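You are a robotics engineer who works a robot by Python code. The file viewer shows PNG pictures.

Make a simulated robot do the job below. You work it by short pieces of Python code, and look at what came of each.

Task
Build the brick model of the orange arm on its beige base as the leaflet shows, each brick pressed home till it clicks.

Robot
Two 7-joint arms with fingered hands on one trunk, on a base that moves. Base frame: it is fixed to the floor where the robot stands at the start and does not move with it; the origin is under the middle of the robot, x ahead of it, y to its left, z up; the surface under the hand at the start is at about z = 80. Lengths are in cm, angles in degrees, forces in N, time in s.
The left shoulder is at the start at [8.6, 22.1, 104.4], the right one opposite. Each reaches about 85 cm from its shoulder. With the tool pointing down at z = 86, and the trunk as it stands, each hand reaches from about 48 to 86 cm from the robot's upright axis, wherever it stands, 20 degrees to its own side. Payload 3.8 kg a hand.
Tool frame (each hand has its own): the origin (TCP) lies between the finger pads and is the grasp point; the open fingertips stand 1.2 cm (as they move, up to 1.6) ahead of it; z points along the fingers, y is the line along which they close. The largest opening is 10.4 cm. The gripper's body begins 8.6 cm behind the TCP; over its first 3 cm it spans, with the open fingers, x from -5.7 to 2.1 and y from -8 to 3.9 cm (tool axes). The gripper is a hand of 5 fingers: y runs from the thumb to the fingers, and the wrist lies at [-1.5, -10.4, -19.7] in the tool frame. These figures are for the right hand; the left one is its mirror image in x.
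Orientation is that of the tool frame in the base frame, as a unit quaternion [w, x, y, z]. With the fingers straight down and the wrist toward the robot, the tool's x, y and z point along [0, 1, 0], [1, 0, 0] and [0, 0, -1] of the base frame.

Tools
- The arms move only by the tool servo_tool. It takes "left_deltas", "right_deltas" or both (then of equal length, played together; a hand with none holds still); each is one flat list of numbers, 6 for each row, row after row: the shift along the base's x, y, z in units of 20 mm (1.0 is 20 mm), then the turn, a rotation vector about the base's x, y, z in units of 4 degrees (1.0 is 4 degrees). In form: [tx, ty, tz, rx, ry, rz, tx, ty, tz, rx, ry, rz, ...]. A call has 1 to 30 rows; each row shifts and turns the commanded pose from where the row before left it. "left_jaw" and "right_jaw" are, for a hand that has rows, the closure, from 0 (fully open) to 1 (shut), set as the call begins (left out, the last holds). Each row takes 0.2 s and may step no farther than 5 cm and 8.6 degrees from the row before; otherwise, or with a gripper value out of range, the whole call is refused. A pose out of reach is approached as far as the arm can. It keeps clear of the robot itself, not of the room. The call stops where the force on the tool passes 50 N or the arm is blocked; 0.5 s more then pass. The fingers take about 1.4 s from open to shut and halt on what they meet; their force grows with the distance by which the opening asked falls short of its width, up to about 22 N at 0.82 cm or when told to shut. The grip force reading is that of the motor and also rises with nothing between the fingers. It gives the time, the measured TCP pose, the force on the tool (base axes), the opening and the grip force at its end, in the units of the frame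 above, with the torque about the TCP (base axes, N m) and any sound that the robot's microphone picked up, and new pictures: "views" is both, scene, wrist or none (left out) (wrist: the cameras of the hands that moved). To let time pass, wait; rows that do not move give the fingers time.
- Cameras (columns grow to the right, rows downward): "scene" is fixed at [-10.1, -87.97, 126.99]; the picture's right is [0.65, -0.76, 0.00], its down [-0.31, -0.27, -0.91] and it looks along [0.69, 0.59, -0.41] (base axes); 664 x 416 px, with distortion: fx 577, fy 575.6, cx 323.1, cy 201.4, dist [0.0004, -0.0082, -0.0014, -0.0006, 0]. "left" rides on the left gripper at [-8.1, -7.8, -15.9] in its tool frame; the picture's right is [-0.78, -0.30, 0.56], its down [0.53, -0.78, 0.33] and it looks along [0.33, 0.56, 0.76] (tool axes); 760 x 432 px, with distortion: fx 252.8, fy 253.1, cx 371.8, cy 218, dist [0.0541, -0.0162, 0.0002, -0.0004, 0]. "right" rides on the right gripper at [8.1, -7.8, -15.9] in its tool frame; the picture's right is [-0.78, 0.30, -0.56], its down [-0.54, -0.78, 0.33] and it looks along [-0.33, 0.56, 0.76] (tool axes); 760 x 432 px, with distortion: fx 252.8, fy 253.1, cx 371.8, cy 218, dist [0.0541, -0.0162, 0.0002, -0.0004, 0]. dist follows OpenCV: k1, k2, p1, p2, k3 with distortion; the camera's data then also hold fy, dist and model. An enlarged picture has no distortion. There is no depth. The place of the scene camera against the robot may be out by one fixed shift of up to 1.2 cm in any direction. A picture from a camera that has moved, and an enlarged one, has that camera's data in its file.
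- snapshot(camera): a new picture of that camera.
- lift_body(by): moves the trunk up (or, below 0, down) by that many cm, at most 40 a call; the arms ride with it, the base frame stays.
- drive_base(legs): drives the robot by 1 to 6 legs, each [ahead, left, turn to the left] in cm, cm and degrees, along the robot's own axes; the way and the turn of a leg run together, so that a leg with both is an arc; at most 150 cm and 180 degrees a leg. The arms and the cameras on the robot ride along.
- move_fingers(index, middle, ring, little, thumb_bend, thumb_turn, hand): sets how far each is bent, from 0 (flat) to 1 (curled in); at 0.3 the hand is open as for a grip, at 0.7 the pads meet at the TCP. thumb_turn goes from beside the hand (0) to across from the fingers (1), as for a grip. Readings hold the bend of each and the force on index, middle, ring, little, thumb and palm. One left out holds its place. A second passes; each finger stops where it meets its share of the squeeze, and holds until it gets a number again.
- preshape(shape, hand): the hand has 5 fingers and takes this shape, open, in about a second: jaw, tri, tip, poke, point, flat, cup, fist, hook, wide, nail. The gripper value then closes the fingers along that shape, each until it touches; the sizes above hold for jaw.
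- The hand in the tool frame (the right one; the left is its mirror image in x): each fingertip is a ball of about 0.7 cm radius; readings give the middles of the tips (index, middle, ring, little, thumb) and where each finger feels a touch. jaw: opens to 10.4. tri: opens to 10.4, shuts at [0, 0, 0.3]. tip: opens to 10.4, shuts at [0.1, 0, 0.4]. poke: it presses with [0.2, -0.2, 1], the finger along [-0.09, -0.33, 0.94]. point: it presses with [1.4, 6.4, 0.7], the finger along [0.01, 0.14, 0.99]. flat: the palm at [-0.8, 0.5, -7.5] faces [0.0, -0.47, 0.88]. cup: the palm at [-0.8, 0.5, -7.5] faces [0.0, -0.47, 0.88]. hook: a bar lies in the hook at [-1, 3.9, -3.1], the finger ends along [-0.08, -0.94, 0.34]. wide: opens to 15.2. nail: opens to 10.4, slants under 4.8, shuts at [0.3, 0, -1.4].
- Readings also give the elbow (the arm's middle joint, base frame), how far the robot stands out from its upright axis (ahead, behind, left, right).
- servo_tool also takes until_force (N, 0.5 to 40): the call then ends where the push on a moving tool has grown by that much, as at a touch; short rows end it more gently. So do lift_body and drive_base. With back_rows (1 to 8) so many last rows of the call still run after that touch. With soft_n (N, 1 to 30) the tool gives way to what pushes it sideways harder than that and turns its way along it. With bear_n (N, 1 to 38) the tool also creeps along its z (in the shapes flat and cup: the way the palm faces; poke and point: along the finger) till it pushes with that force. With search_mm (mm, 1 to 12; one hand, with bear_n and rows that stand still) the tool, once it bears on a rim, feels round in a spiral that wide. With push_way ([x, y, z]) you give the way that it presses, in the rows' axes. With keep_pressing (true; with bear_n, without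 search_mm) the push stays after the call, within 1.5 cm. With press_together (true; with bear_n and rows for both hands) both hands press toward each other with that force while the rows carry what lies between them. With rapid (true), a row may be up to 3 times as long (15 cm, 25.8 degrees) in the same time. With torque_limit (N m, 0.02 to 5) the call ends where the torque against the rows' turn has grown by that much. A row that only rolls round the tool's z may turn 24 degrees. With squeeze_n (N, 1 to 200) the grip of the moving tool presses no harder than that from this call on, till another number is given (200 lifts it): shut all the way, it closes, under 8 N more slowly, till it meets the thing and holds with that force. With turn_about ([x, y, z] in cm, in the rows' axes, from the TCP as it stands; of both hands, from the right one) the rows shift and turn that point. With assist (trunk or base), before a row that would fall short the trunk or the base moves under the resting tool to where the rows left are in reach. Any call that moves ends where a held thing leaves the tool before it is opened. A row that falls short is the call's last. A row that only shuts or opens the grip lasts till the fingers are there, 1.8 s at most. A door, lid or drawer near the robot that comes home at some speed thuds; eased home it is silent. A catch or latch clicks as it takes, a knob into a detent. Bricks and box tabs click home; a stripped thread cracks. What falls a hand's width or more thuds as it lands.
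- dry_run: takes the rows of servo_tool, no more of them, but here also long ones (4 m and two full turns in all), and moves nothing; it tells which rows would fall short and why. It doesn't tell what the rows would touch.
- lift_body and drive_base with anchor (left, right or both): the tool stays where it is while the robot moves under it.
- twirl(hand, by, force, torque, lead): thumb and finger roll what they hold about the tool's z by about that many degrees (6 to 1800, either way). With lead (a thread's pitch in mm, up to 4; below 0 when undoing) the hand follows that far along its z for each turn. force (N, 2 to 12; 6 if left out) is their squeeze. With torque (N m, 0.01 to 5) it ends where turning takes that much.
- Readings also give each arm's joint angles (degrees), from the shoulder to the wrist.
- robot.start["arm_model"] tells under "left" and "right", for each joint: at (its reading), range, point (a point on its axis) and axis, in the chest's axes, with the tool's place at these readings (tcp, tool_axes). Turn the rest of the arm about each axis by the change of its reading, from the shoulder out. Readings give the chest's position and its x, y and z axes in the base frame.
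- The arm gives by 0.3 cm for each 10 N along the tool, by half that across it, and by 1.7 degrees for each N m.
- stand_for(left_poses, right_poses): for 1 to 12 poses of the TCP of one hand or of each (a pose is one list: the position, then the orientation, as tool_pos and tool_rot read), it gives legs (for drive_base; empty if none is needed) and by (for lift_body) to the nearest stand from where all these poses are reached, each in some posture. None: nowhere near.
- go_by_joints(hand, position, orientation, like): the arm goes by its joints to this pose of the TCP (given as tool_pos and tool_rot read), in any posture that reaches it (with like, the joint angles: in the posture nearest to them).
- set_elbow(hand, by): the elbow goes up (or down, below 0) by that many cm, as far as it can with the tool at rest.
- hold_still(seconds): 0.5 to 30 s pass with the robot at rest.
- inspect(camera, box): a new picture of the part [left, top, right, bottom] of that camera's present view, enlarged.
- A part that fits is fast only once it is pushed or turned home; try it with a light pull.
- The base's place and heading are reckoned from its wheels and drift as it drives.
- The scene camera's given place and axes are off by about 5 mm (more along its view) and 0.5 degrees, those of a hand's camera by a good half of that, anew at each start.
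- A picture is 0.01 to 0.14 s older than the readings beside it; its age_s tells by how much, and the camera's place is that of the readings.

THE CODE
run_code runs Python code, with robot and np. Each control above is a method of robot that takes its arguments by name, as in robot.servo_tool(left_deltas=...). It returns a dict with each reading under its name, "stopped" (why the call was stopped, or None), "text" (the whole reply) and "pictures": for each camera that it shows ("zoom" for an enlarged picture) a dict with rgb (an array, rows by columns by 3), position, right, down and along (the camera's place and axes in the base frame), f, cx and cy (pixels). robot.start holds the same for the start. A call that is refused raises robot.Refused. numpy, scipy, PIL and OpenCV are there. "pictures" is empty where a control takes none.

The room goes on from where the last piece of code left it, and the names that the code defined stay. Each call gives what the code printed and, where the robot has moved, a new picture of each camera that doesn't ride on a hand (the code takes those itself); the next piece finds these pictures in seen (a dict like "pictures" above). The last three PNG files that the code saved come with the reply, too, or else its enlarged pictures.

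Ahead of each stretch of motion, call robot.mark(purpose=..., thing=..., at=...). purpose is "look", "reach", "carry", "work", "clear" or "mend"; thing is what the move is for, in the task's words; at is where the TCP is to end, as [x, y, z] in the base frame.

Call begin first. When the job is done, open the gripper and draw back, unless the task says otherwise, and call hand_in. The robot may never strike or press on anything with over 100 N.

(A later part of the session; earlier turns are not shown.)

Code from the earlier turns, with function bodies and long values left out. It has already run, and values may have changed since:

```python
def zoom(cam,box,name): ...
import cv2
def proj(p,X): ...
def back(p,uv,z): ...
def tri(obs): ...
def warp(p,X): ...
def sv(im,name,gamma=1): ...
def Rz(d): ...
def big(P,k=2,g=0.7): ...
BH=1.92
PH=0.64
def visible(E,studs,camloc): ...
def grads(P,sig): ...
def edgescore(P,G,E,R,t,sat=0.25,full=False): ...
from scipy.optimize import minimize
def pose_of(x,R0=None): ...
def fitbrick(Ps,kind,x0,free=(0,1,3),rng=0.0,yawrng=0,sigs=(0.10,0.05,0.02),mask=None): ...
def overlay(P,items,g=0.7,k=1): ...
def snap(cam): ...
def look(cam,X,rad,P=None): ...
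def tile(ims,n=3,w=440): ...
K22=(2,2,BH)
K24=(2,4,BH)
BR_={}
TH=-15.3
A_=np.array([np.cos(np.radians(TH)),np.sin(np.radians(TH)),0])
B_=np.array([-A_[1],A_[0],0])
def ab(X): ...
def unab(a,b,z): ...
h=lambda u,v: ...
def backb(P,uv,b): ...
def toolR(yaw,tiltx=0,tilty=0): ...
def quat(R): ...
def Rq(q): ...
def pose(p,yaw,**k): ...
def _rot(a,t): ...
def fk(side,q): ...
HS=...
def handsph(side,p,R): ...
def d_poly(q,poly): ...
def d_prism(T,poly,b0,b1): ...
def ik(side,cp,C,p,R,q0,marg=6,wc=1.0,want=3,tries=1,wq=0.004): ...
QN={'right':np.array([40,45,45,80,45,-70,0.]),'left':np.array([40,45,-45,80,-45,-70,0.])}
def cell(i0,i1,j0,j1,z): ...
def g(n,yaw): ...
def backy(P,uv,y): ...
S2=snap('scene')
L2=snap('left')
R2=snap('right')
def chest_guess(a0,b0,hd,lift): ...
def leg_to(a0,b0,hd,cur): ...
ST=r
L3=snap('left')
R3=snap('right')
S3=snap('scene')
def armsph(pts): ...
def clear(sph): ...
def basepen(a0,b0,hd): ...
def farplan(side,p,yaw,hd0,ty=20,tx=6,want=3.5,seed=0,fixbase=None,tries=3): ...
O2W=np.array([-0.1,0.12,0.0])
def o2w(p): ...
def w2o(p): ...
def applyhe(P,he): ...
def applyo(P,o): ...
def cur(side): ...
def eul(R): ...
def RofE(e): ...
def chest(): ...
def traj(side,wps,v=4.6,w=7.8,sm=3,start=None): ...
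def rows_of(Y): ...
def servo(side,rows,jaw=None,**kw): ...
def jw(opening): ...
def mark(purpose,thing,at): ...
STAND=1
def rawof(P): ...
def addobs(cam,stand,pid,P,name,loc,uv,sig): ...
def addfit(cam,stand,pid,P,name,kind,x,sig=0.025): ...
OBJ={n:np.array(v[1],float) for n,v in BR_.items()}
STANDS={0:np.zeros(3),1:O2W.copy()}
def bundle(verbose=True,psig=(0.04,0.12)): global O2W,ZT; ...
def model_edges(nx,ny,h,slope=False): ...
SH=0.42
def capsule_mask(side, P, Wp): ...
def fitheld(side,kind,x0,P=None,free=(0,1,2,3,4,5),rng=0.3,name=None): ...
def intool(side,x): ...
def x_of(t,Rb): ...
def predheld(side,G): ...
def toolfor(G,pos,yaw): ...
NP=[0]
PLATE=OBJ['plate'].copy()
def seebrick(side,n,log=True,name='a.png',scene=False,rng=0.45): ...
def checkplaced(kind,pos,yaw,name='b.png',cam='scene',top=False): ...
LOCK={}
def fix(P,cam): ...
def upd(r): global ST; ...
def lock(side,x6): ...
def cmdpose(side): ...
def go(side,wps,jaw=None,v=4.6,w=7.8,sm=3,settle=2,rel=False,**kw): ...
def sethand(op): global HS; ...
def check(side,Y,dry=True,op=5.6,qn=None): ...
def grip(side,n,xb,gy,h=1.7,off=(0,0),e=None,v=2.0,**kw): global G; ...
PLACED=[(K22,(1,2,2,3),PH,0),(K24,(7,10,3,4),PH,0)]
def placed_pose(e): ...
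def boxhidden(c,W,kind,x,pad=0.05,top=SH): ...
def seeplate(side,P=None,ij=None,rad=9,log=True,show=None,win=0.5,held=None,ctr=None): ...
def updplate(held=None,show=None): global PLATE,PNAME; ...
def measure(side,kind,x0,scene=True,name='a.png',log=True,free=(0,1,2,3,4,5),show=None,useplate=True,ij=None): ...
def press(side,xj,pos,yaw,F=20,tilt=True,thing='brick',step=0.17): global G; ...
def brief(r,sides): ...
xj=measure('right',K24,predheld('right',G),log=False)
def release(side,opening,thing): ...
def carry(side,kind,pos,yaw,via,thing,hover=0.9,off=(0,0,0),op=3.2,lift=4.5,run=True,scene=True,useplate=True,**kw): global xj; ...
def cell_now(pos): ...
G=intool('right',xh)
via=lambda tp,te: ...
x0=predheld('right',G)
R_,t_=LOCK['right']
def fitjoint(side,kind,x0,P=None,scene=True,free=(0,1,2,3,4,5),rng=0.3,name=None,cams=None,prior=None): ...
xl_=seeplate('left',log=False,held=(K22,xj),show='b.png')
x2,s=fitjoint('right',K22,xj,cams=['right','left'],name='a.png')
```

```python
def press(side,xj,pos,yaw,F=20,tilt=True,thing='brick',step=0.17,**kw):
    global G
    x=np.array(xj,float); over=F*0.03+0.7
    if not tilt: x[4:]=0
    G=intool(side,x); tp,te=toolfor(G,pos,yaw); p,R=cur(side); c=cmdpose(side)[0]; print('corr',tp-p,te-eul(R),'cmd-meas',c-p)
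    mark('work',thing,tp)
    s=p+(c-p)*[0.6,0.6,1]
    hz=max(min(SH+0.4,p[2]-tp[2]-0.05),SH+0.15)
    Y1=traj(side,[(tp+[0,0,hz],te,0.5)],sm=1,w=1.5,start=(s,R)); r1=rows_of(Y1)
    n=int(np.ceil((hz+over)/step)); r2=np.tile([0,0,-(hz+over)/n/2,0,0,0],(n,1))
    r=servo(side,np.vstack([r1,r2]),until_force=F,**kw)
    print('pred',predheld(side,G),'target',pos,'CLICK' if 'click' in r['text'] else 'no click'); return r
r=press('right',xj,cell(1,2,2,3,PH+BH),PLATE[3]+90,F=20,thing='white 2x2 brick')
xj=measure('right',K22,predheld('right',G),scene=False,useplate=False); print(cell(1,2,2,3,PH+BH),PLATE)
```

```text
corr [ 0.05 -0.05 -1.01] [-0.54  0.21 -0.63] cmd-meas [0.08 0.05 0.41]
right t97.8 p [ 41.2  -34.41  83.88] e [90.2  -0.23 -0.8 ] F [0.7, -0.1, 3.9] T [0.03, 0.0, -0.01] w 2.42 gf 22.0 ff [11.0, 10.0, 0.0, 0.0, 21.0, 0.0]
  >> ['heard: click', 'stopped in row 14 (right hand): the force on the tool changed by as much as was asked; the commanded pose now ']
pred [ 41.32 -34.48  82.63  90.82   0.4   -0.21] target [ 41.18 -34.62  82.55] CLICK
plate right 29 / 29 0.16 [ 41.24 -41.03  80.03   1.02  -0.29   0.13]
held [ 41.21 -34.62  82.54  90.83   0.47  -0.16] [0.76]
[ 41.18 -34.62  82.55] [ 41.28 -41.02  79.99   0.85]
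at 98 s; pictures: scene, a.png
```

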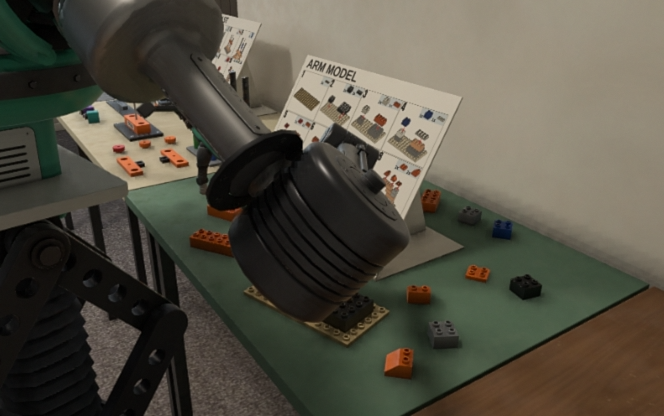

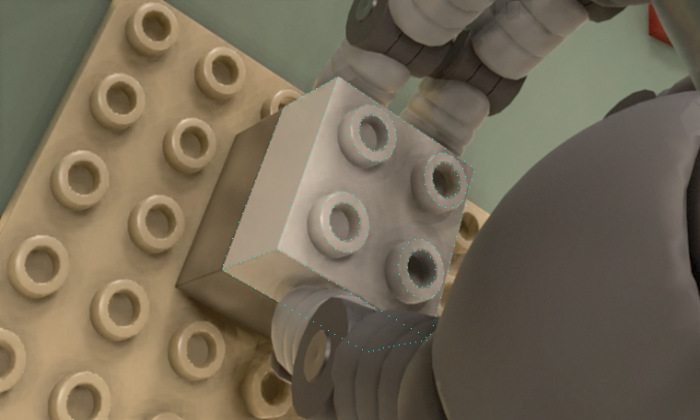

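```python
PLACED.append((K22,(1,2,2,3),PH+BH,0))
for n in ['blue','greyB','or4B','or3B','black4H','wplate','or3A','red','or6','greyA','slopeA','slopeB','oplate','blackA']: BR_[n][1]=OBJ[n].copy()
def basenow():
    x,y,h=ST['robot x, y, heading']; T=ab(o2w([x,y,0])); return np.array([T[0],T[1],h+O2W[2]-TH])
print(basenow(),ab(chest()[0]),ab(chest_guess(*basenow(),20)[0]))
sethand(5.2)
x=BR_['blue'][1]; p=np.r_[x[:2],81.5]
for hd in (25,33,42):
    xx,txt=farplan('right',p,x[3],hd,ty=22,tx=3,fixbase=[*basenow()[:2],hd,20],tries=2); print(txt)
xx,txt=farplan('right',p,x[3]+90,50,ty=25,tx=3,tries=2); print(txt)
for ty in (0,10,15,20):
    print(ty,[round(clear(handsph('right',p+[0,0,dz],toolR(x[3],tilty=ty))).min(),1) for dz in (0,3,6,9,12)],[int(clear(handsph('right',p+[0,0,dz],toolR(x[3],tilty=ty))).argmin()) for dz in (0,3,6,9,12)])
```

```text
[ 18.79 -13.34  11.58] [ 17.1  -13.86 126.59] [ 17.32 -13.64 126.58]
err 0.0/0.0 arm 3.3 hand 1.0(20) base [ 19. -13.  25.  20.] tilt y-9 x1 q [ 41.  51. -50.  61.  63. -36. -11.] elbow [ 52. -46. 112.] wrist [ 81. -34. 101.]
err 0.0/0.0 arm 3.3 hand 1.0(20) base [ 19. -13.  33.  20.] tilt y-9 x1 q [ 24.  62. -36.  70.  62. -35.  -5.] elbow [ 53. -47. 113.] wrist [ 81. -34. 101.]
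err 0.0/0.0 arm 3.3 hand 1.1(20) base [ 19. -13.  42.  20.] tilt y-9 x1 q [  9.  79. -38.  77.  68. -22.   8.] elbow [ 57. -47. 119.] wrist [ 81. -34. 101.]
err 0.0/0.0 arm 5.8 hand 3.3(18) base [ 18. -22.  53.  16.] tilt y-23 x3 q [  15.   85.  -45.   59.  153.  -58. -141.] elbow [ 63. -47. 118.] wrist [ 91. -40. 101.]
0 [np.float64(1.5), np.float64(0.1), np.float64(-1.4), np.float64(-1.9), np.float64(0.9)] [20, 20, 20, 20, 20]
10 [np.float64(1.1), np.float64(1.1), np.float64(-0.1), np.float64(0.5), np.float64(1.1)] [13, 13, 20, 20, 13]
15 [np.float64(0.7), np.float64(0.7), np.float64(0.7), np.float64(0.7), np.float64(0.7)] [13, 13, 13, 13, 13]
20 [np.float64(0.4), np.float64(0.4), np.float64(0.4), np.float64(0.4), np.float64(0.4)] [13, 13, 13, 13, 13]
at 98 s; pictures: none, as the robot has not moved
```

```python
def wallimg(P,a,b0,b1,z0,z1,sc=4):
    Bm,Zm=np.meshgrid(np.arange(b1,b0,-1/sc),np.arange(z1,z0,-1/sc)); X=a*A_+Bm[...,None]*B_+Zm[...,None]*np.array([0,0,1.])
    im=warp(P,X).astype(np.float32).mean(2); return np.log(im+5)
def hp(im): return cv2.GaussianBlur(im,(0,0),3)-cv2.GaussianBlur(im,(0,0),16)
def ncc(a,b): a=a[25:-25,25:-25];b=b[25:-25,25:-25]; a=a-a.mean();b=b-b.mean(); return (a*b).sum()/np.sqrt((a*a).sum()*(b*b).sum())
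for nm,Pa,Pb,reg in [('S2-L2',S2,L2,(-50,-15,88,112)),('L3-R3',L3,R3,(-45,-5,95,125)),('L2-R2',L2,R2,(-50,-5,100,125)),('S2-R2',S2,R2,(-60,-30,90,112))]:
    aa=np.arange(94,108,1.); c=[ncc(hp(wallimg(Pa,a,*reg)),hp(wallimg(Pb,a,*reg))) for a in aa]; print(nm,aa[np.argmax(c)],np.round(c,2))
def nrm(im): return np.clip(128+im*3000,0,255).astype(np.uint8)
sv(cv2.resize(np.vstack([np.hstack([nrm(hp(wallimg(P_,100,-60,10,82,125))) for P_ in pr]) for pr in[(S2,L2,R2),(S3,L3,R3)]]),None,fx=1.6,fy=1.6),'a.png')
```

```text
S2-L2 107.0 [-0.12 -0.16 -0.21 -0.23 -0.22 -0.2  -0.16 -0.13 -0.09 -0.04  0.02  0.09  0.17  0.22]
L3-R3 97.0 [ 0.05  0.06  0.07  0.07  0.07  0.06  0.04  0.02  0.   -0.02 -0.05 -0.07 -0.09 -0.11]
L2-R2 94.0 [ 0.19  0.16  0.13  0.1   0.07  0.05  0.03  0.03  0.02  0.02  0.01  0.01  0.   -0.  ]
S2-R2 99.0 [ 0.23  0.33  0.43  0.55  0.66  0.73  0.72  0.62  0.45  0.25  0.09 -0.02 -0.09 -0.12]
at 98 s; pictures: a.png
```

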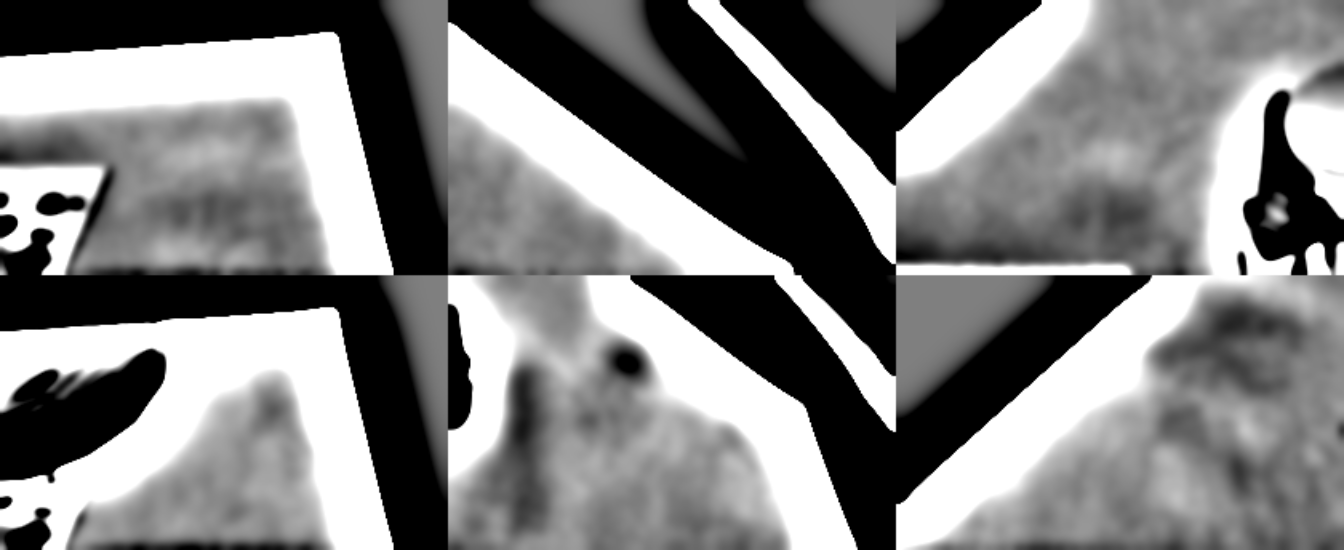

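```python
WALL=99.
r=release('right',5.0,'white 2x2 brick')
p,R=cur('right'); W0=unab(66,-57,96)
wps=[(p+[0,0,4.5],eul(R),2.5),(unab(56,-40,93),[50,5,0]),(W0,[3,15,0])]
check('right',traj('right',wps))
mark('reach','blue 2x2 brick',np.r_[BR_['blue'][1][:2],81.5])
r=go('right',wps,settle=0); print(ab(o2w(r['right_elbow'])))
updplate(); checkplaced(K22,cell(1,2,2,3,PH+BH),PLATE[3])
xb=seebrick('left','or4A',log=False)
```

```text
cmd-meas [-0.12 -0.04 -0.18]
right t99.9 p [ 41.2  -34.42  83.86] e [90.2  -0.23 -0.8 ] F [0.2, 0.7, -0.4] T [-0.02, 0.0, -0.02] w 4.95 gf 0.0 ff [0.1, 0.0, 0.0, 0.1, 0.1, 0.1]
rows 16 hand clr 10.1 at row 6 sph 9; arm clr 17.9 at 0; ikerr 0.0; q_end [  1.  34.  44.  93.  62. -93. -30.] elbow [ 31. -52. 103.]
every row is in reach
right t103.8 p [ 48.72 -72.56  95.98] e [ 3.14 15.29  0.24] F [-0.1, 0.1, 0.0] T [0.03, 0.01, 0.03] w 4.99 gf 0.0 ff [0.0, 0.0, 0.1, 0.0, 0.1, 0.0]
[ 30.29 -62.89 131.36]
plate scene 36 / 36 0.17 [ 41.34 -41.01  80.02   1.05   0.01  -0.01]
plate moved [0.06 0.   0.   0.2 ]
plate scene 36 / 36 0.17 [ 41.34 -41.01  80.01   1.06   0.01  -0.02]
placed dz 0.01 score 0.83
or4A left [52.32 -8.68 79.99  9.31] [-0.1   0.05  0.    0.32] 0.75
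at 104 s; pictures: scene, b.png, a.png
```

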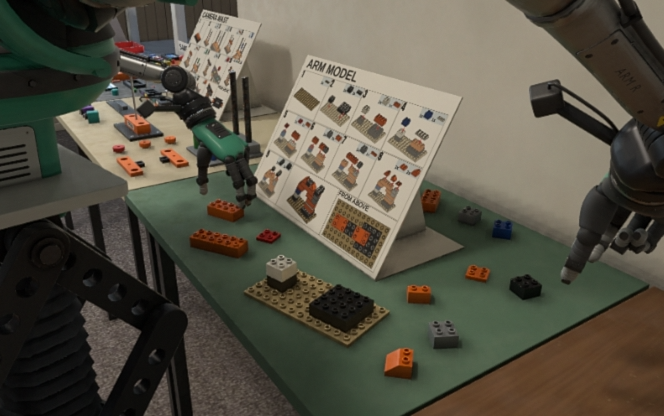

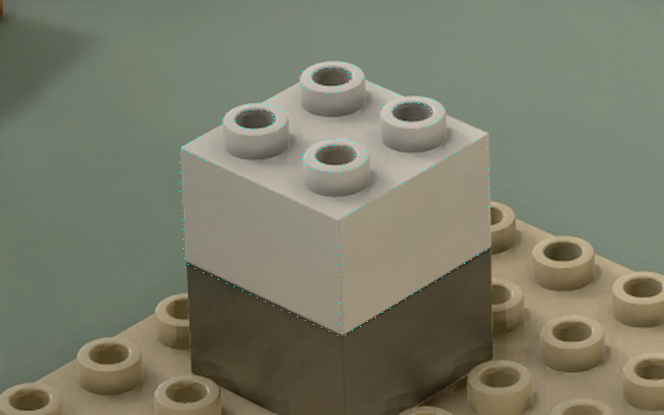

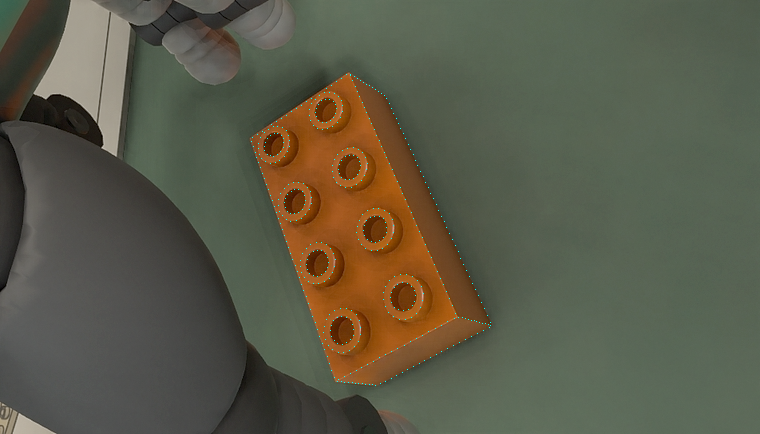

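```python
mark('reach','orange 2x4 brick',np.r_[xb[:2],81.55])
r=grip('left','or4A',xb,xb[3]-90,h=1.55)
xh,s=fitjoint('left',K24,xb,scene=False,free=(0,1,3),name='b.png'); print(xh,s); G=intool('left',xh)
if r['left_gripper_width']>5:
    r=carry('left',K24,cell(7,10,2,3,PH+BH),PLATE[3],lambda tp,te:[([45.5,-28,89.5],te+[4,0,0]),(tp+[0.3,3,3.5],te)],'orange 2x4 brick',op=6.4,lift=4)
```

```text
left t105.2 p [52.3  -8.6  81.55] e [-80.97   0.34  -0.03] F [-0.2, -0.7, -0.1] T [0.03, -0.03, 0.0] w 8.34 gf 0.0 ff [0.0, 0.0, 0.1, 0.0, 0.0, 0.1]
left t106.9 p [52.31 -8.61 81.53] e [-80.97   0.34  -0.03] F [0.7, 0.2, 0.1] T [-0.01, -0.02, -0.01] w 5.41 gf 21.9 ff [11.6, 10.2, 0.1, 0.0, 21.9, 0.0]
[[-0.77, 3.59, 0.34], [0.9, 3.5, 0.45], [2.5, -0.69, -6.15], [3.55, -0.69, -6.62], [0.02, -3.8, 0.32]] [[-0.77, 2.94, 0.39], [0.9, 3.14, 0.46], None, None, [-0.05, -3.26, 0.33]]
G [-0.02  0.07  1.54]
[52.22 -8.59 79.99  9.24  0.    0.  ] [0.73]
hover [ 41.51 -45.85  85.41] [-89.15   0.34  -0.03]
rows 14 hand clr 5.6 at row 0 sph 9; arm clr 19.1 at 13; ikerr 0.0; q_end [ 42.  -6. -78.  81.  42. -58.  -8.] elbow [ 36.   7. 105.]
every row is in reach
left t110.5 p [ 41.34 -45.69  85.46] e [-88.89   0.     0.  ] F [-0.9, 0.2, -0.7] T [0.01, -0.01, -0.02] w 5.35 gf 21.7 ff [11.2, 10.6, 0.0, 0.0, 21.7, 0.1]
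[53.1, -4.0, -88.9, 82.0, 49.9, -51.3, 1.2] cmd-meas [ 0.18 -0.14 -0.06]
plate scene 29 / 31 0.18 [ 41.35 -41.    80.     1.05   0.01  -0.03]
plate moved [ 0.01  0.01  0.   -0.01]
plate left 26 / 28 0.14 [ 41.46 -40.99  79.97   0.99  -0.18   0.01]
held [ 41.49 -45.68  83.81   1.24   0.18  -0.2 ] [0.77 0.77]
pred [ 41.25 -45.65  83.92   1.32   0.02   0.34] target [ 41.43 -45.81  82.55] 1.0491669012579365
at 111 s; pictures: scene, b.png, a.png
```

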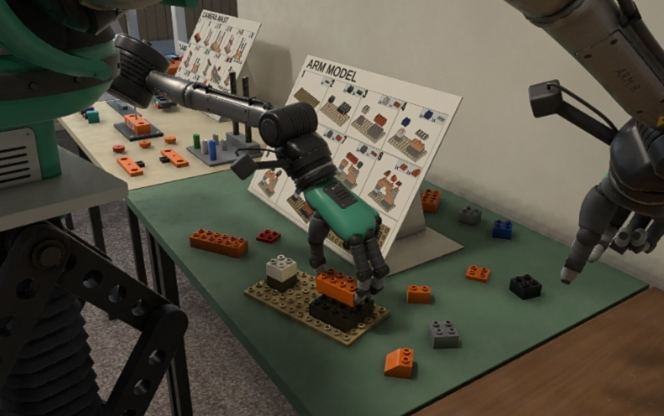

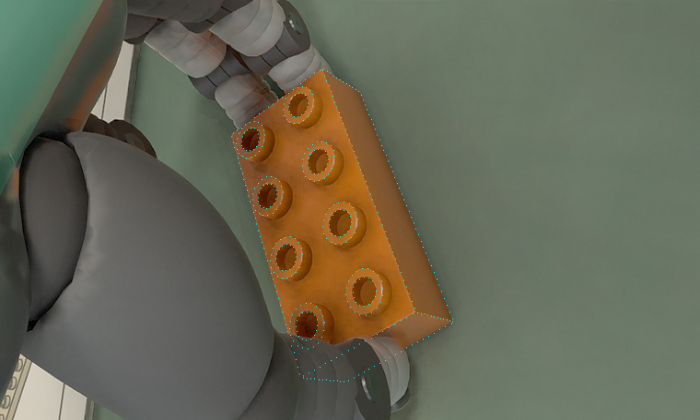

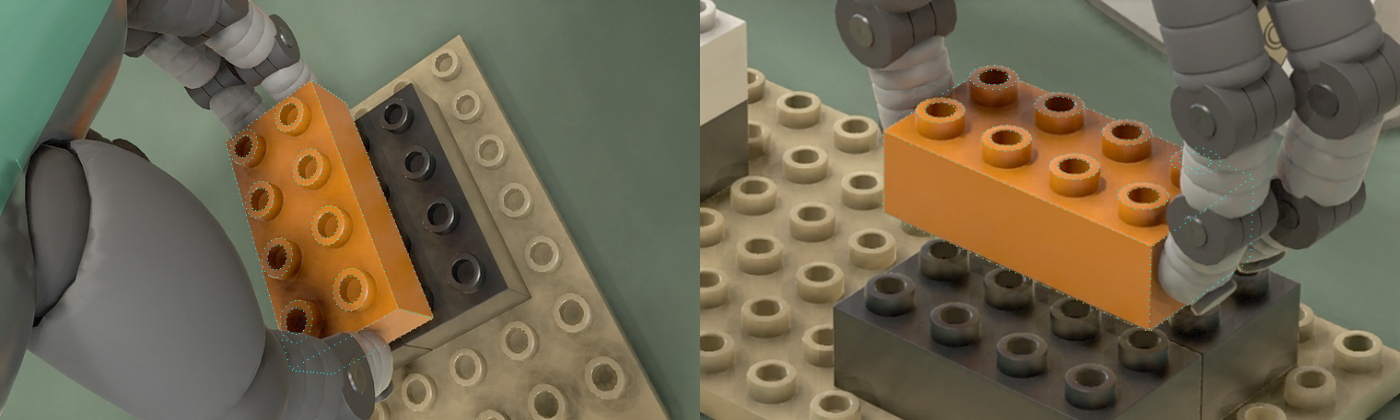

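```python
r=press('left',xj,cell(7,10,2,3,PH+BH),PLATE[3],F=33,thing='orange 2x4 brick')
xj=measure('left',K24,predheld('left',G),log=False); print(cell(7,10,2,3,PH+BH),PLATE)
```

```text
corr [-0.05 -0.12 -1.26] [-0.19 -0.2  -0.18] cmd-meas [ 0.18 -0.14 -0.06]
left t114.1 p [ 41.28 -46.04  83.49] e [-89.23   0.11  -0.57] F [1.0, 3.8, 24.8] T [0.11, -0.03, 0.0] w 5.35 gf 22.5 ff [9.9, 10.3, 0.0, 0.1, 24.5, 0.0]
  >> ['heard: click']
pred [ 41.44 -46.04  81.84   0.89  -0.39  -0.32] target [ 41.44 -45.8   82.55] CLICK
plate scene 32 / 33 0.21 [ 41.29 -41.07  80.03   0.91  -0.02  -0.02]
plate moved [-0.06 -0.06  0.   -0.14]
plate scene 32 / 33 0.21 [ 41.29 -41.07  80.03   0.9   -0.02  -0.02]
plate left 25 / 27 0.15 [ 41.39 -40.97  79.88   0.82  -0.21   0.02]
held [ 41.38 -45.87  82.54   0.8   -0.05  -0.27] [0.76 0.74]
[ 41.37 -45.87  82.55] [ 41.29 -41.07  79.99   0.91]
at 114 s; pictures: scene, a.png
```

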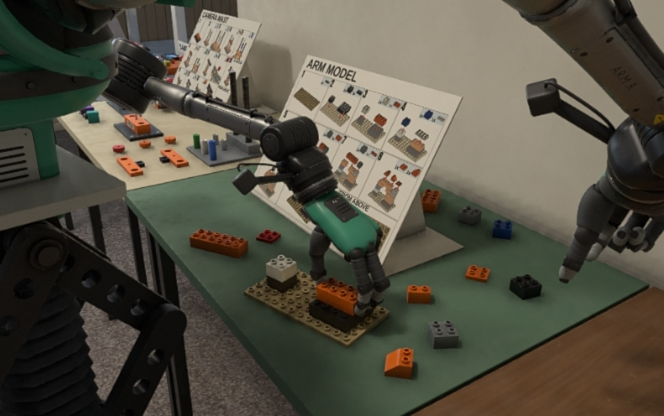

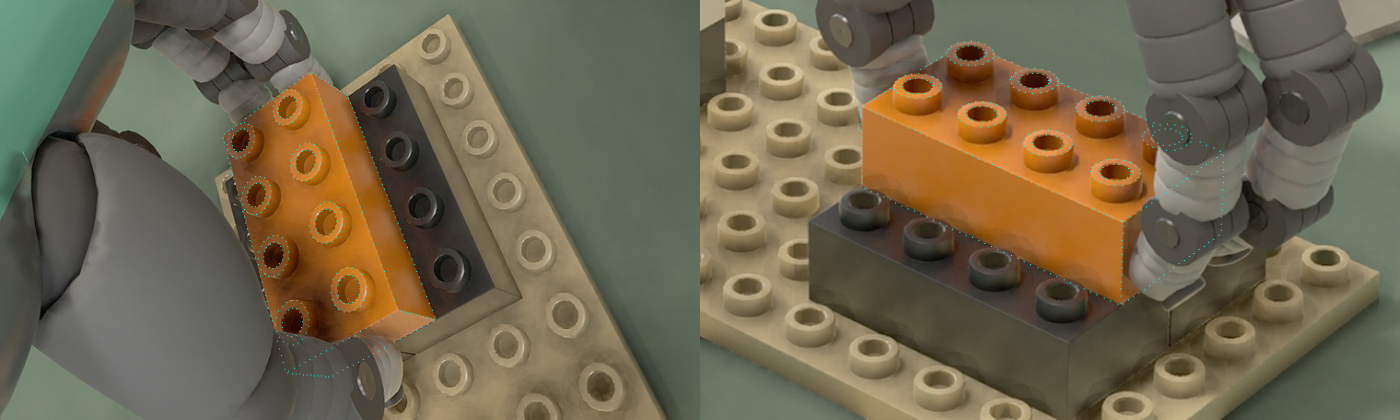

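```python
PLACED.append((K24,(7,10,2,3),PH+BH,0))
r=release('left',8.0,'orange 2x4 brick')
p,R=cur('left'); print('cmd-meas',cmdpose('left')[0]-p)
def rotabout(X,dh):
    c=unab(*basenow()[:2],0); return (np.asarray(X)-c)@Rz(dh).T+c
W1=rotabout(unab(58,20,102),basenow()[2]+26); print(ab(W1))
wps=[(p+[0,0,5.5],eul(R),2.5),(unab(46,-5,97),-70),(W1,-72+basenow()[2]+26)]
check('left',traj('left',wps))
mark('clear','orange 2x4 brick',W1)
r=go('left',wps,settle=0); print(ab(o2w(r['left_elbow'])),r['left_joint angles'])
updplate(); checkplaced(K24,cell(7,10,2,3,PH+BH),PLATE[3])
# sweep check for the turn to heading 30
def sweep(dh,da=0,db=0,n=8):
    out=[]
    for s in('left','right'):
        p,R=cur(s); cp,C=chest(); pts=fk(s,ST[s+'_joint angles'])[2]@C.T+cp; sethand(ST[s+'_gripper_width']); sp=np.vstack([handsph(s,p,R),armsph(pts)]); m=[]
        for t in np.linspace(0,1,n+1):
            q=sp.copy(); q[:,:3]=rotabout(sp[:,:3],dh*t)+t*(da*A_+db*B_); m.append(clear(q).min())
        out.append((s,round(min(m),1),np.round(ab(rotabout(p,dh)+da*A_+db*B_),1)))
    print(out)
sweep(30-basenow()[2])
```

```text
cmd-meas [ 0.04  0.2  -1.05]
left t114.9 p [ 41.4  -46.13  83.74] e [-89.23  -0.    -0.34] F [0.1, -0.6, 5.6] T [-0.05, -0.02, 0.05] w 5.34 gf 21.5 ff [11.1, 10.9, 0.0, 0.1, 21.0, 0.1]
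left t117.0 p [ 41.42 -46.14  83.72] e [-89.23  -0.    -0.34] F [-0.6, -0.5, -0.2] T [0.03, -0.02, 0.03] w 7.83 gf 0.1 ff [0.1, 0.0, 0.0, 0.1, 0.0, 0.1]
cmd-meas [-0.09  0.34 -0.24]
[ 29.53  37.   102.  ]
rows 21 hand clr 8.4 at row 0 sph 11; arm clr 18.5 at 0; ikerr 4.2; q_end [ 95. 141. -99. 126. 113. -61. -54.] elbow [ -8.  25. 125.]
left hand would fall short: row 11, 12, 13, 14, 15, 16, 17, 18, 19, 20, 21 (row 11: joint 4 at its end (1 is at the shoulder); short by 1.8 cm and 1.0 degrees; another posture of the arm reaches the last pose; with assist the robot looks for a place from which the rows are in reach)
cmd-meas [-0.09  0.34 -0.24]
left t119.7 p [ 42.97 -13.96  97.36] e [-67.55   0.11  -0.02] F [0.3, -0.4, -0.1] T [0.03, 0.0, 0.0] w 7.83 gf 0.2 ff [0.1, 0.1, 0.0, 0.1, 0.1, 0.0]
  >> ['left hand out of reach, approached as far as the arm can: row 11 (row 11: joint 4 at its end (1 is at the shou']
[ 23.5   35.74 117.72] [53.6, 64.2, -73.8, 143.9, 55.6, -55.8, 15.8]
plate scene 31 / 31 0.18 [ 41.34 -41.05  80.02   0.75  -0.01   0.  ]
plate moved [ 0.04  0.02  0.   -0.15]
plate scene 31 / 31 0.18 [ 41.34 -41.05  80.02   0.76  -0.01   0.  ]
placed dz 0.02 score 0.83
[('left', np.float64(18.9), array([40.2,  5.6, 97.4])), ('right', np.float64(10.2), array([ 77.5, -40. ,  96. ]))]
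at 120 s; pictures: scene, b.png
```

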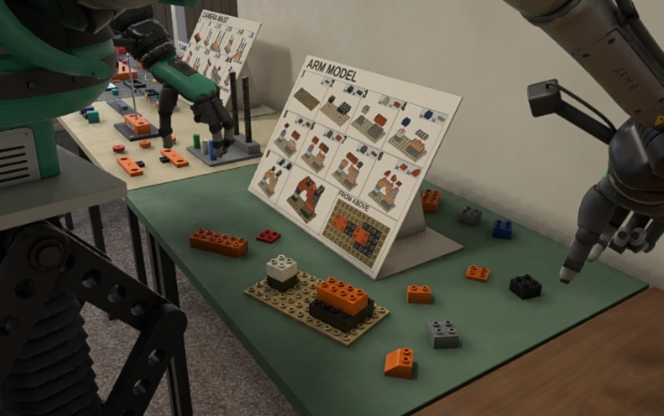

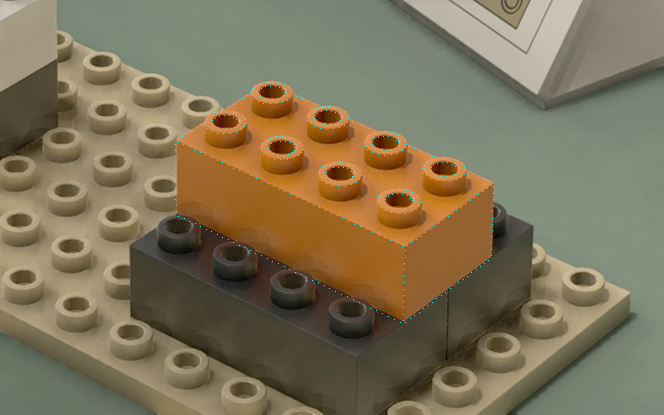

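```python
Lk=snap('left');Rk=snap('right');Sk=snap('scene'); sv(Lk['rgb'],'a.png',0.6); sv(Rk['rgb'],'b.png',0.6)
Zk=fix(zoom('scene',[60,230,260,416],'c.png'),'scene'); sv(big(Zk,1,0.45),'c.png')
```

```text
at 120 s; pictures: a.png, b.png, c.png
```

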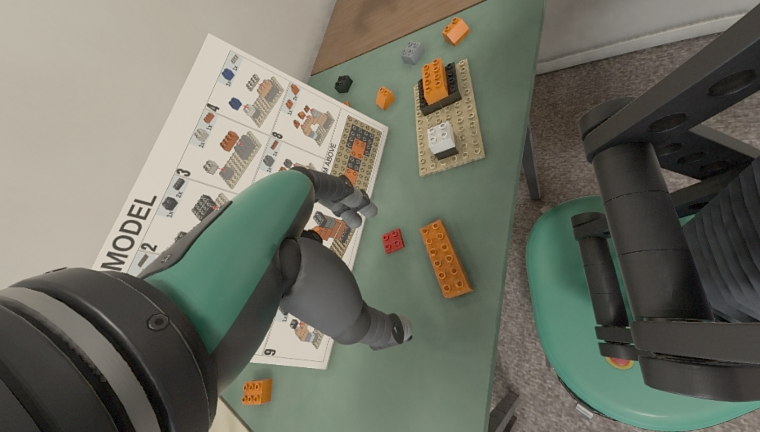

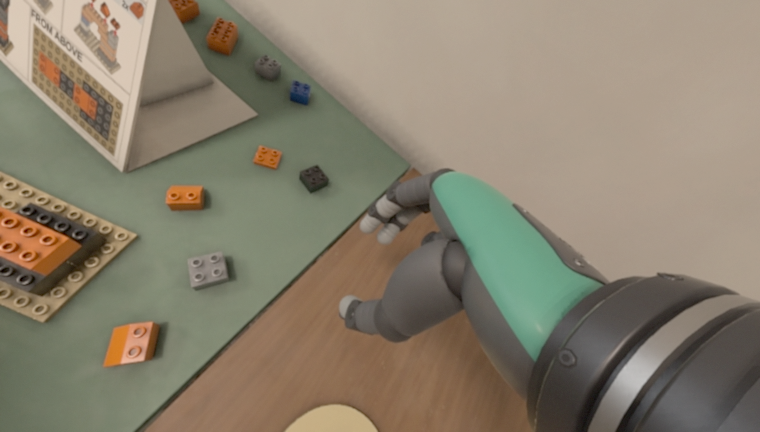

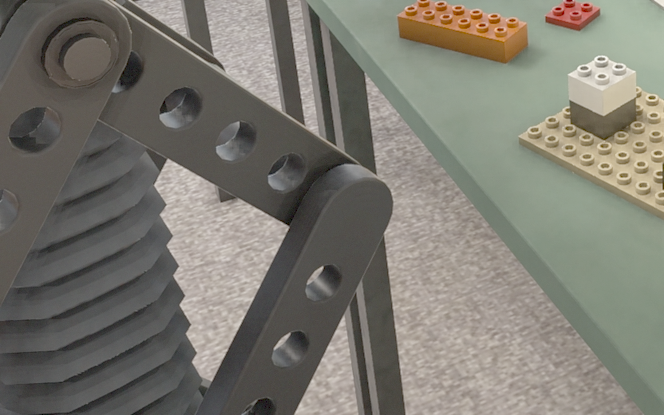

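```python
def torobot(X):
    b=basenow(); return Rz(-(b[2]+TH))@(np.asarray(X)-unab(b[0],b[1],0))
K,e=tri([(Zk,(357,207)),(Lk,(604,116))]); print(K,e,torobot(K),ab(K))
z=K[2]
for uv in [(580,125),(597,160),(628,300),(645,385),(690,397)]: X=back(Lk,uv,z)[0]; print(uv,torobot(X),ab(X))
print('leg R foot',ab(back(Lk,[(531,199),(540,197)],0)),'leg L foot',ab(back(Lk,[(510,391),(519,397)],0)))
for uv in [(526,250),(540,215),(580,198),(540,340),(585,410)]: print('base',uv,torobot(back(Lk,uv,18)[0]))
zoom('left',[500,80,760,432],'a.png')
```

```text
[ 24.35 -31.02  81.44] [array([ 1.4, -0.4]), array([1., 0.])] [ 10.6  -12.53  81.44] [ 31.68 -23.49  81.44]
(580, 125) [ 12.69 -12.26  81.44] [ 33.67 -22.81  81.44]
(597, 160) [12.08 -7.5  81.44] [ 32.12 -18.27  81.44]
(628, 300) [12.58  6.41 81.44] [29.8  -4.54 81.44]
(645, 385) [12.93 12.71 81.44] [28.88  1.7  81.44]
(690, 397) [10.64 13.06 81.44] [26.58  1.59 81.44]
leg R foot [[ 46.42 -47.78   0.  ]
 [ 43.51 -48.65   0.  ]] leg L foot [[47.44 22.87  0.  ]
 [44.77 23.49  0.  ]]
base (526, 250) [ 23.27 -13.99  18.  ]
base (540, 215) [ 18.01 -25.4   18.  ]
base (580, 198) [  7.36 -29.37  18.  ]
base (540, 340) [23.27 12.31 18.  ]
base (585, 410) [16.14 27.03 18.  ]
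at 120 s; pictures: a.png
```

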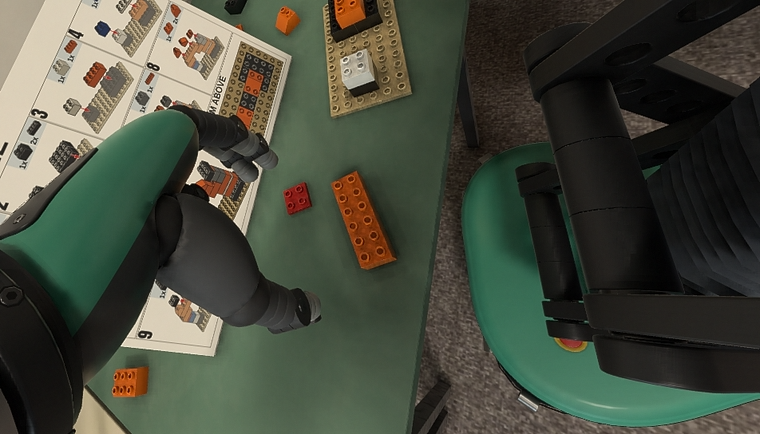

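```python
def basepen(a0,b0,hd):
    h=np.radians(hd); sup=13*abs(np.cos(h))+12.8*abs(np.sin(h))
    return [max(0,a0+sup-37.5),max(0,34-np.hypot(a0-43,b0+46.8)),max(0,34-np.hypot(a0-44,b0-22))]
def drive(*targets):
    global STAND,O2W
    b=basenow(); legs=[]
    for a0,b0,hd in targets:
        turn=hd-b[2]; d=Rz(-(b[2]+turn/2))@np.array([a0-b[0],b0-b[1],0])
        if abs(turn)>1: d=d*np.radians(turn/2)/np.sin(np.radians(turn/2))
        legs.append([float(d[0]),float(d[1]),float(turn)]); b=np.array([a0,b0,hd])
    r=upd(robot.drive_base(legs=legs)); STAND+=1; STANDS[STAND]=O2W.copy(); print('legs',np.round(legs,1),'base',basenow()); brief(r,['left','right']); return r
def relocate(side,names,show=None):
    # fit known bricks in a hand picture and correct the wheel drift
    global O2W
    P=snap(side); NP[0]+=1; pid='p%d'%NP[0]; A=[];Bq=[];ims=[]
    for n in names:
        kind,x0=BR_[n]
        try: Z=look(side,x0[:3]+[0,0,1],2.4+kind[1]*0.75,P)
        except Exception as e: print(n,'not in view'); continue
        R,t=pose_of(x0); x,s=fitbrick(Z,kind,x0,rng=1.0,mask=lambda E:capsule_mask(side,Z,E[:,:3]@R.T+t)); print(n,x-x0,round(s,2)); ims.append(overlay(Z,[(kind,x)]))
        if s>0.62: A.append(x[:2]);Bq.append(x0[:2]); addfit(side,STAND,pid,Z,n,kind,x)
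    if show: sv(tile(ims,min(3,len(ims))),show)
    return pid
mark('reach','blue 2x2 brick',np.r_[BR_['blue'][1][:2],81.5])
b=basenow(); r=drive((b[0],b[1],30))
relocate('right',['blue','greyB','oplate','blackA'],show='a.png'); sv(snap('right')['rgb'],'b.png',0.7)
```

```text
legs [[ 0.   0.  18.4]] base [ 19.03 -13.43  19.58]
left t123.2 p [ 42.03 -10.19  97.44] e [-59.65   0.17   0.19] F [-0.4, -0.1, 0.6] T [0.01, -0.02, -0.02] w 7.83 gf 0.1 ff [0.0, 0.1, 0.1, 0.0, 0.0, 0.1]
right t123.2 p [ 55.78 -67.34  95.99] e [11.18 15.22  0.32] F [0.4, 0.5, -0.4] T [-0.02, -0.02, -0.02] w 4.99 gf 0.0 ff [0.0, 0.0, 0.0, 0.0, 0.0, 0.0]
  >> ['stops so far: 1', "stopped in leg 1: the robot was blocked (the scanner: something stands in the base's way); the commanded pose "]
blue [-0.13 -0.16  0.    0.02] 0.76
greyB [-0.12 -0.15  0.   -0.1 ] 0.68
oplate [-0.13 -0.15  0.    0.13] 0.78
blackA [-0.17 -0.18  0.    0.39] 0.68
at 123 s; pictures: scene, a.png, b.png
```

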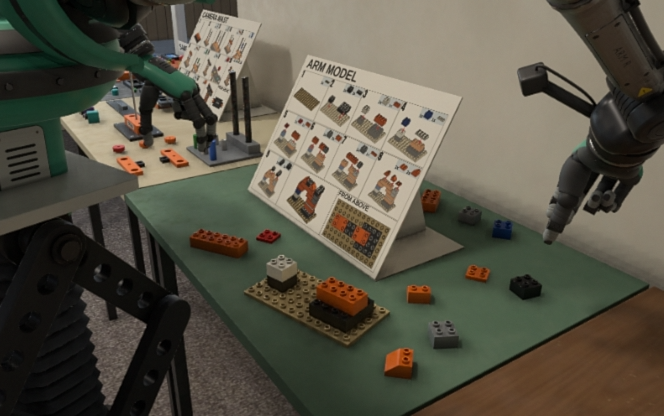

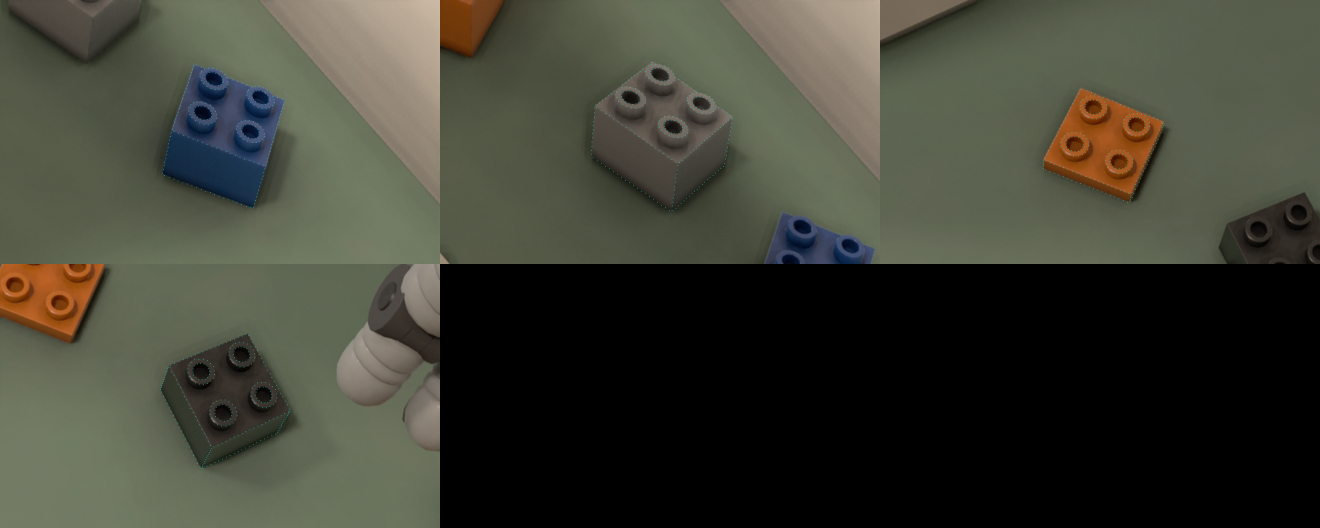

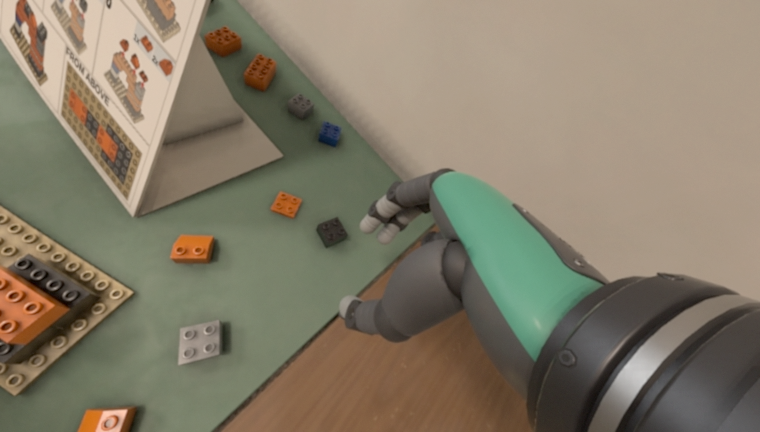

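```python
print([l for l in r['text'].split('\n') if not l.startswith(('left_','right_'))])
bundle(); 
for n in BR_:
    if n in OBJ and n not in('blackB',): BR_[n][1]=OBJ[n].copy()
Lk=snap('left'); sv(Lk['rgb'],'a.png',0.6)
sethand(5.2); x=BR_['blue'][1]; p=np.r_[x[:2],81.5]; cp,C=chest()
for ty in (0,5,10,15):
    R=toolR(x[3],tilty=ty); q,e,c,pts=ik('right',cp,C,p,R,np.array(ST['right_joint angles'],float),marg=2,wc=1); print(ty,np.round(q),round(e,2),round(c,1),np.linalg.norm(pts[5]-pts[1]),[round(clear(handsph('right',p+[0,0,dz],R)).min(),1) for dz in (0,3,6,9)])
```

```text
['time: 123.2', 'trunk travel left (down, up): [-33.5, 12.1]', 'robot x, y, heading: [14.76, -18.11, 4.2]', 'stands out: [44.3, 38.9, 53.2, 66.0]', 'chest position: [12.83, -18.34, 126.38]', 'chest axes: [[0.9965, 0.0736, -0.0402], [-0.0736, 0.9973, 0.0001], [0.0401, 0.0029, 0.9992]]', 'stops so far: 1', "stopped in leg 1: the robot was blocked (the scanner: something stands in the base's way); the commanded pose is now the measured one"]
left [-0.03  0.16 -0.02 -0.02 -0.07  0.1 ] sd [0.08 0.06 0.1  0.08 0.08 0.07]
right [ 0.2   0.11  0.01 -0.16 -0.01 -0.18] sd [0.08 0.06 0.1  0.07 0.07 0.07]
scene [-0.71 -0.36  0.59  0.04 -0.09 -0.1 ] sd [0.11 0.11 0.07 0.01 0.08 0.04]
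ZT 79.99 sd 0.12 O2W [0.24 0.35 0.1 ] rms 0.29 max 1.08 [] plate [ 40.53 -40.72  79.99  -0.96]
0 [ 58.  43. -71.  45.  95. -34. -29.] 0.0 5.9 59.58528641071281 [np.float64(1.5), np.float64(0.1), np.float64(-1.4), np.float64(-1.9)]
5 [ 58.  40. -69.  37. 104. -39. -39.] 0.01 7.0 60.6839517017899 [np.float64(2.0), np.float64(0.5), np.float64(-0.9), np.float64(-0.7)]
10 [ 63.  36. -80.  24. 125. -43. -50.] 0.0 7.4 61.85541185718505 [np.float64(2.1), np.float64(1.3), np.float64(-0.1), np.float64(0.5)]
15 [ 63.  29. -66.  11. 120. -51. -56.] 0.7 7.2 62.27983941606008 [np.float64(1.7), np.float64(1.7), np.float64(1.3), np.float64(1.7)]
at 123 s; pictures: a.png
```

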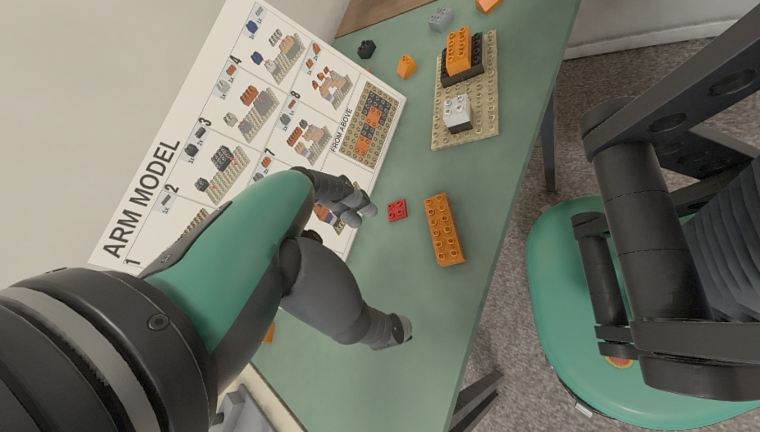

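```python
def sethand(op):
    global HS
    t=op/2+0.7; m=0.65*t+2.6
    HS=np.array([[0.92,t,.4,.75],[-.95,t,.4,.75],[0,-t,.3,.85],[0.9,m,-3,1.0],[-1,m,-3,1.0],[0.9,(m+t)/2+.3,-1.2,.85],[-1,(m+t)/2+.3,-1.2,.85],[0,-t-0.8,-2,1.1],[-2.7,3,-4.5,1.2],[-4.4,2.8,-5.5,1.3],[-2.7,0.5,-2.5,1],[-4.2,0.3,-3.5,1],[0.6,3,-7.5,1.5],[-4.2,2.6,-8,1.6],[0,-4.8,-5,1.6],[0,-5.5,-9,2.3],[-1.8,-1.5,-10.5,3.8],[-1.7,-5,-13.5,4.2],[-1.5,-7.8,-16.3,4.5],[-1.5,-10.4,-19.7,3.8],[8.6,-8.6,-17,2.7],[4,-7.8,-16,2]])
def check(side,Y,dry=True,op=5.6,qn=None):
    sethand(op); qn=QN[side] if qn is None else qn
    c=[clear(handsph(side,y[:3],RofE(y[3:]))) for y in Y]; k=int(np.argmin([a.min() for a in c]))
    cp,C=chest(); q=np.array(ST[side+'_joint angles'],float); ca=[];es=[]
    for y in Y[1:]:
        q,e,cl,pts=ik(side,cp,C,y[:3],RofE(y[3:]),0.9*q+0.1*qn,marg=2,wc=0,wq=0.01); ca.append(cl); es.append(e)
    print('rows',len(Y)-1,'hand clr %.1f at row %d sph %d; arm clr %.1f at %d; ikerr %.1f; q_end'%(c[k].min(),k,c[k].argmin(),min(ca),np.argmin(ca),max(es)),np.round(q),'elbow',np.round(ab(pts[3])))
    ok=c[k].min()>0.5
    if dry:
        r=rows_of(Y)
        if len(r)>30:
            idx=np.round(np.linspace(0,len(Y)-1,31)).astype(int); r=rows_of(Y[idx])
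        t=robot.dry_run(**{side+'_deltas':r.ravel().tolist()})['text'].split('\n')[0]; print(t); ok=ok and t.startswith('every row')
    return ok
Zc=look('scene',cur('right')[0]+cur('right')[1]@np.array([8.1,-7.8,-15.9]),7); im=big(Zc,1,0.55)
pc,Rc=cur('right'); sethand(5)
for s_ in handsph('right',pc,Rc)[17:]:
    u=proj(Zc,s_[:3])[0]; cv2.circle(im,(int(u[0]),int(u[1])),int(s_[3]*Zc['f']/((s_[:3]-Zc['position'])@Zc['along'])),(0,255,255),1)
sv(im,'a.png')
x=BR_['blue'][1]; e=[x[3],9,0]; pb=np.r_[x[:2],81.5]
wps=[(pb-6*B_-4*A_+[0,0,5],e),(pb-2.5*B_-1*A_+[0,0,3],e,2.5),(pb+[0,0,2.9],e,1.5)]
print(check('right',traj('right',wps+[(pb,e,1)]),op=5.0,qn=np.array([60,40,-70,40,100,-40,-30.])))
```

```text
rows 14 hand clr 1.5 at row 9 sph 20; arm clr 7.4 at 13; ikerr 0.0; q_end [ 59.  36. -64.  28. 108. -44. -46.] elbow [ 54. -40. 113.]
every row is in reach
True
at 123 s; pictures: scene, a.png
```

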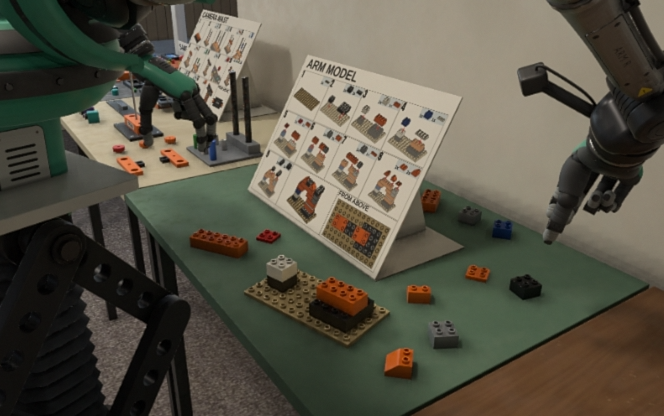

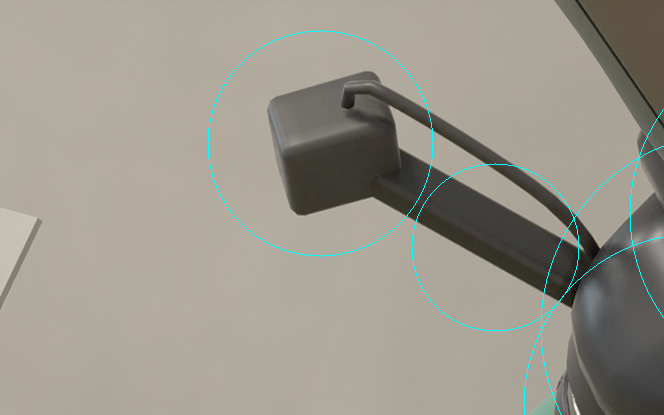

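```python
r=go('right',wps,jaw=jw(5.0)); print(r['right_joint angles'],ab(o2w(r['right_elbow'])),'cmd-meas',cmdpose('right')[0]-cur('right')[0])
xb=seebrick('right','blue'); 
Zc=zoom('scene',[400,60,600,260],'b.png')
```

```text
right t125.9 p [ 79.03 -51.43  84.42] e [21.59  9.07 -0.07] F [0.8, -0.1, -1.0] T [-0.02, 0.04, 0.02] w 4.99 gf 0.1 ff [0.0, 0.0, 0.1, 0.0, 0.1, 0.0]
  >> ['stops so far: 1']
[54.2, 40.1, -50.7, 39.1, 92.3, -47.6, -36.4] [ 52.69 -42.75 113.1 ] cmd-meas [ 0.08 -0.23 -0.03]
blue right [ 79.13 -51.67  79.99  21.2 ] [ 0.03 -0.01  0.   -0.29] 0.73
at 126 s; pictures: scene, a.png, b.png
```

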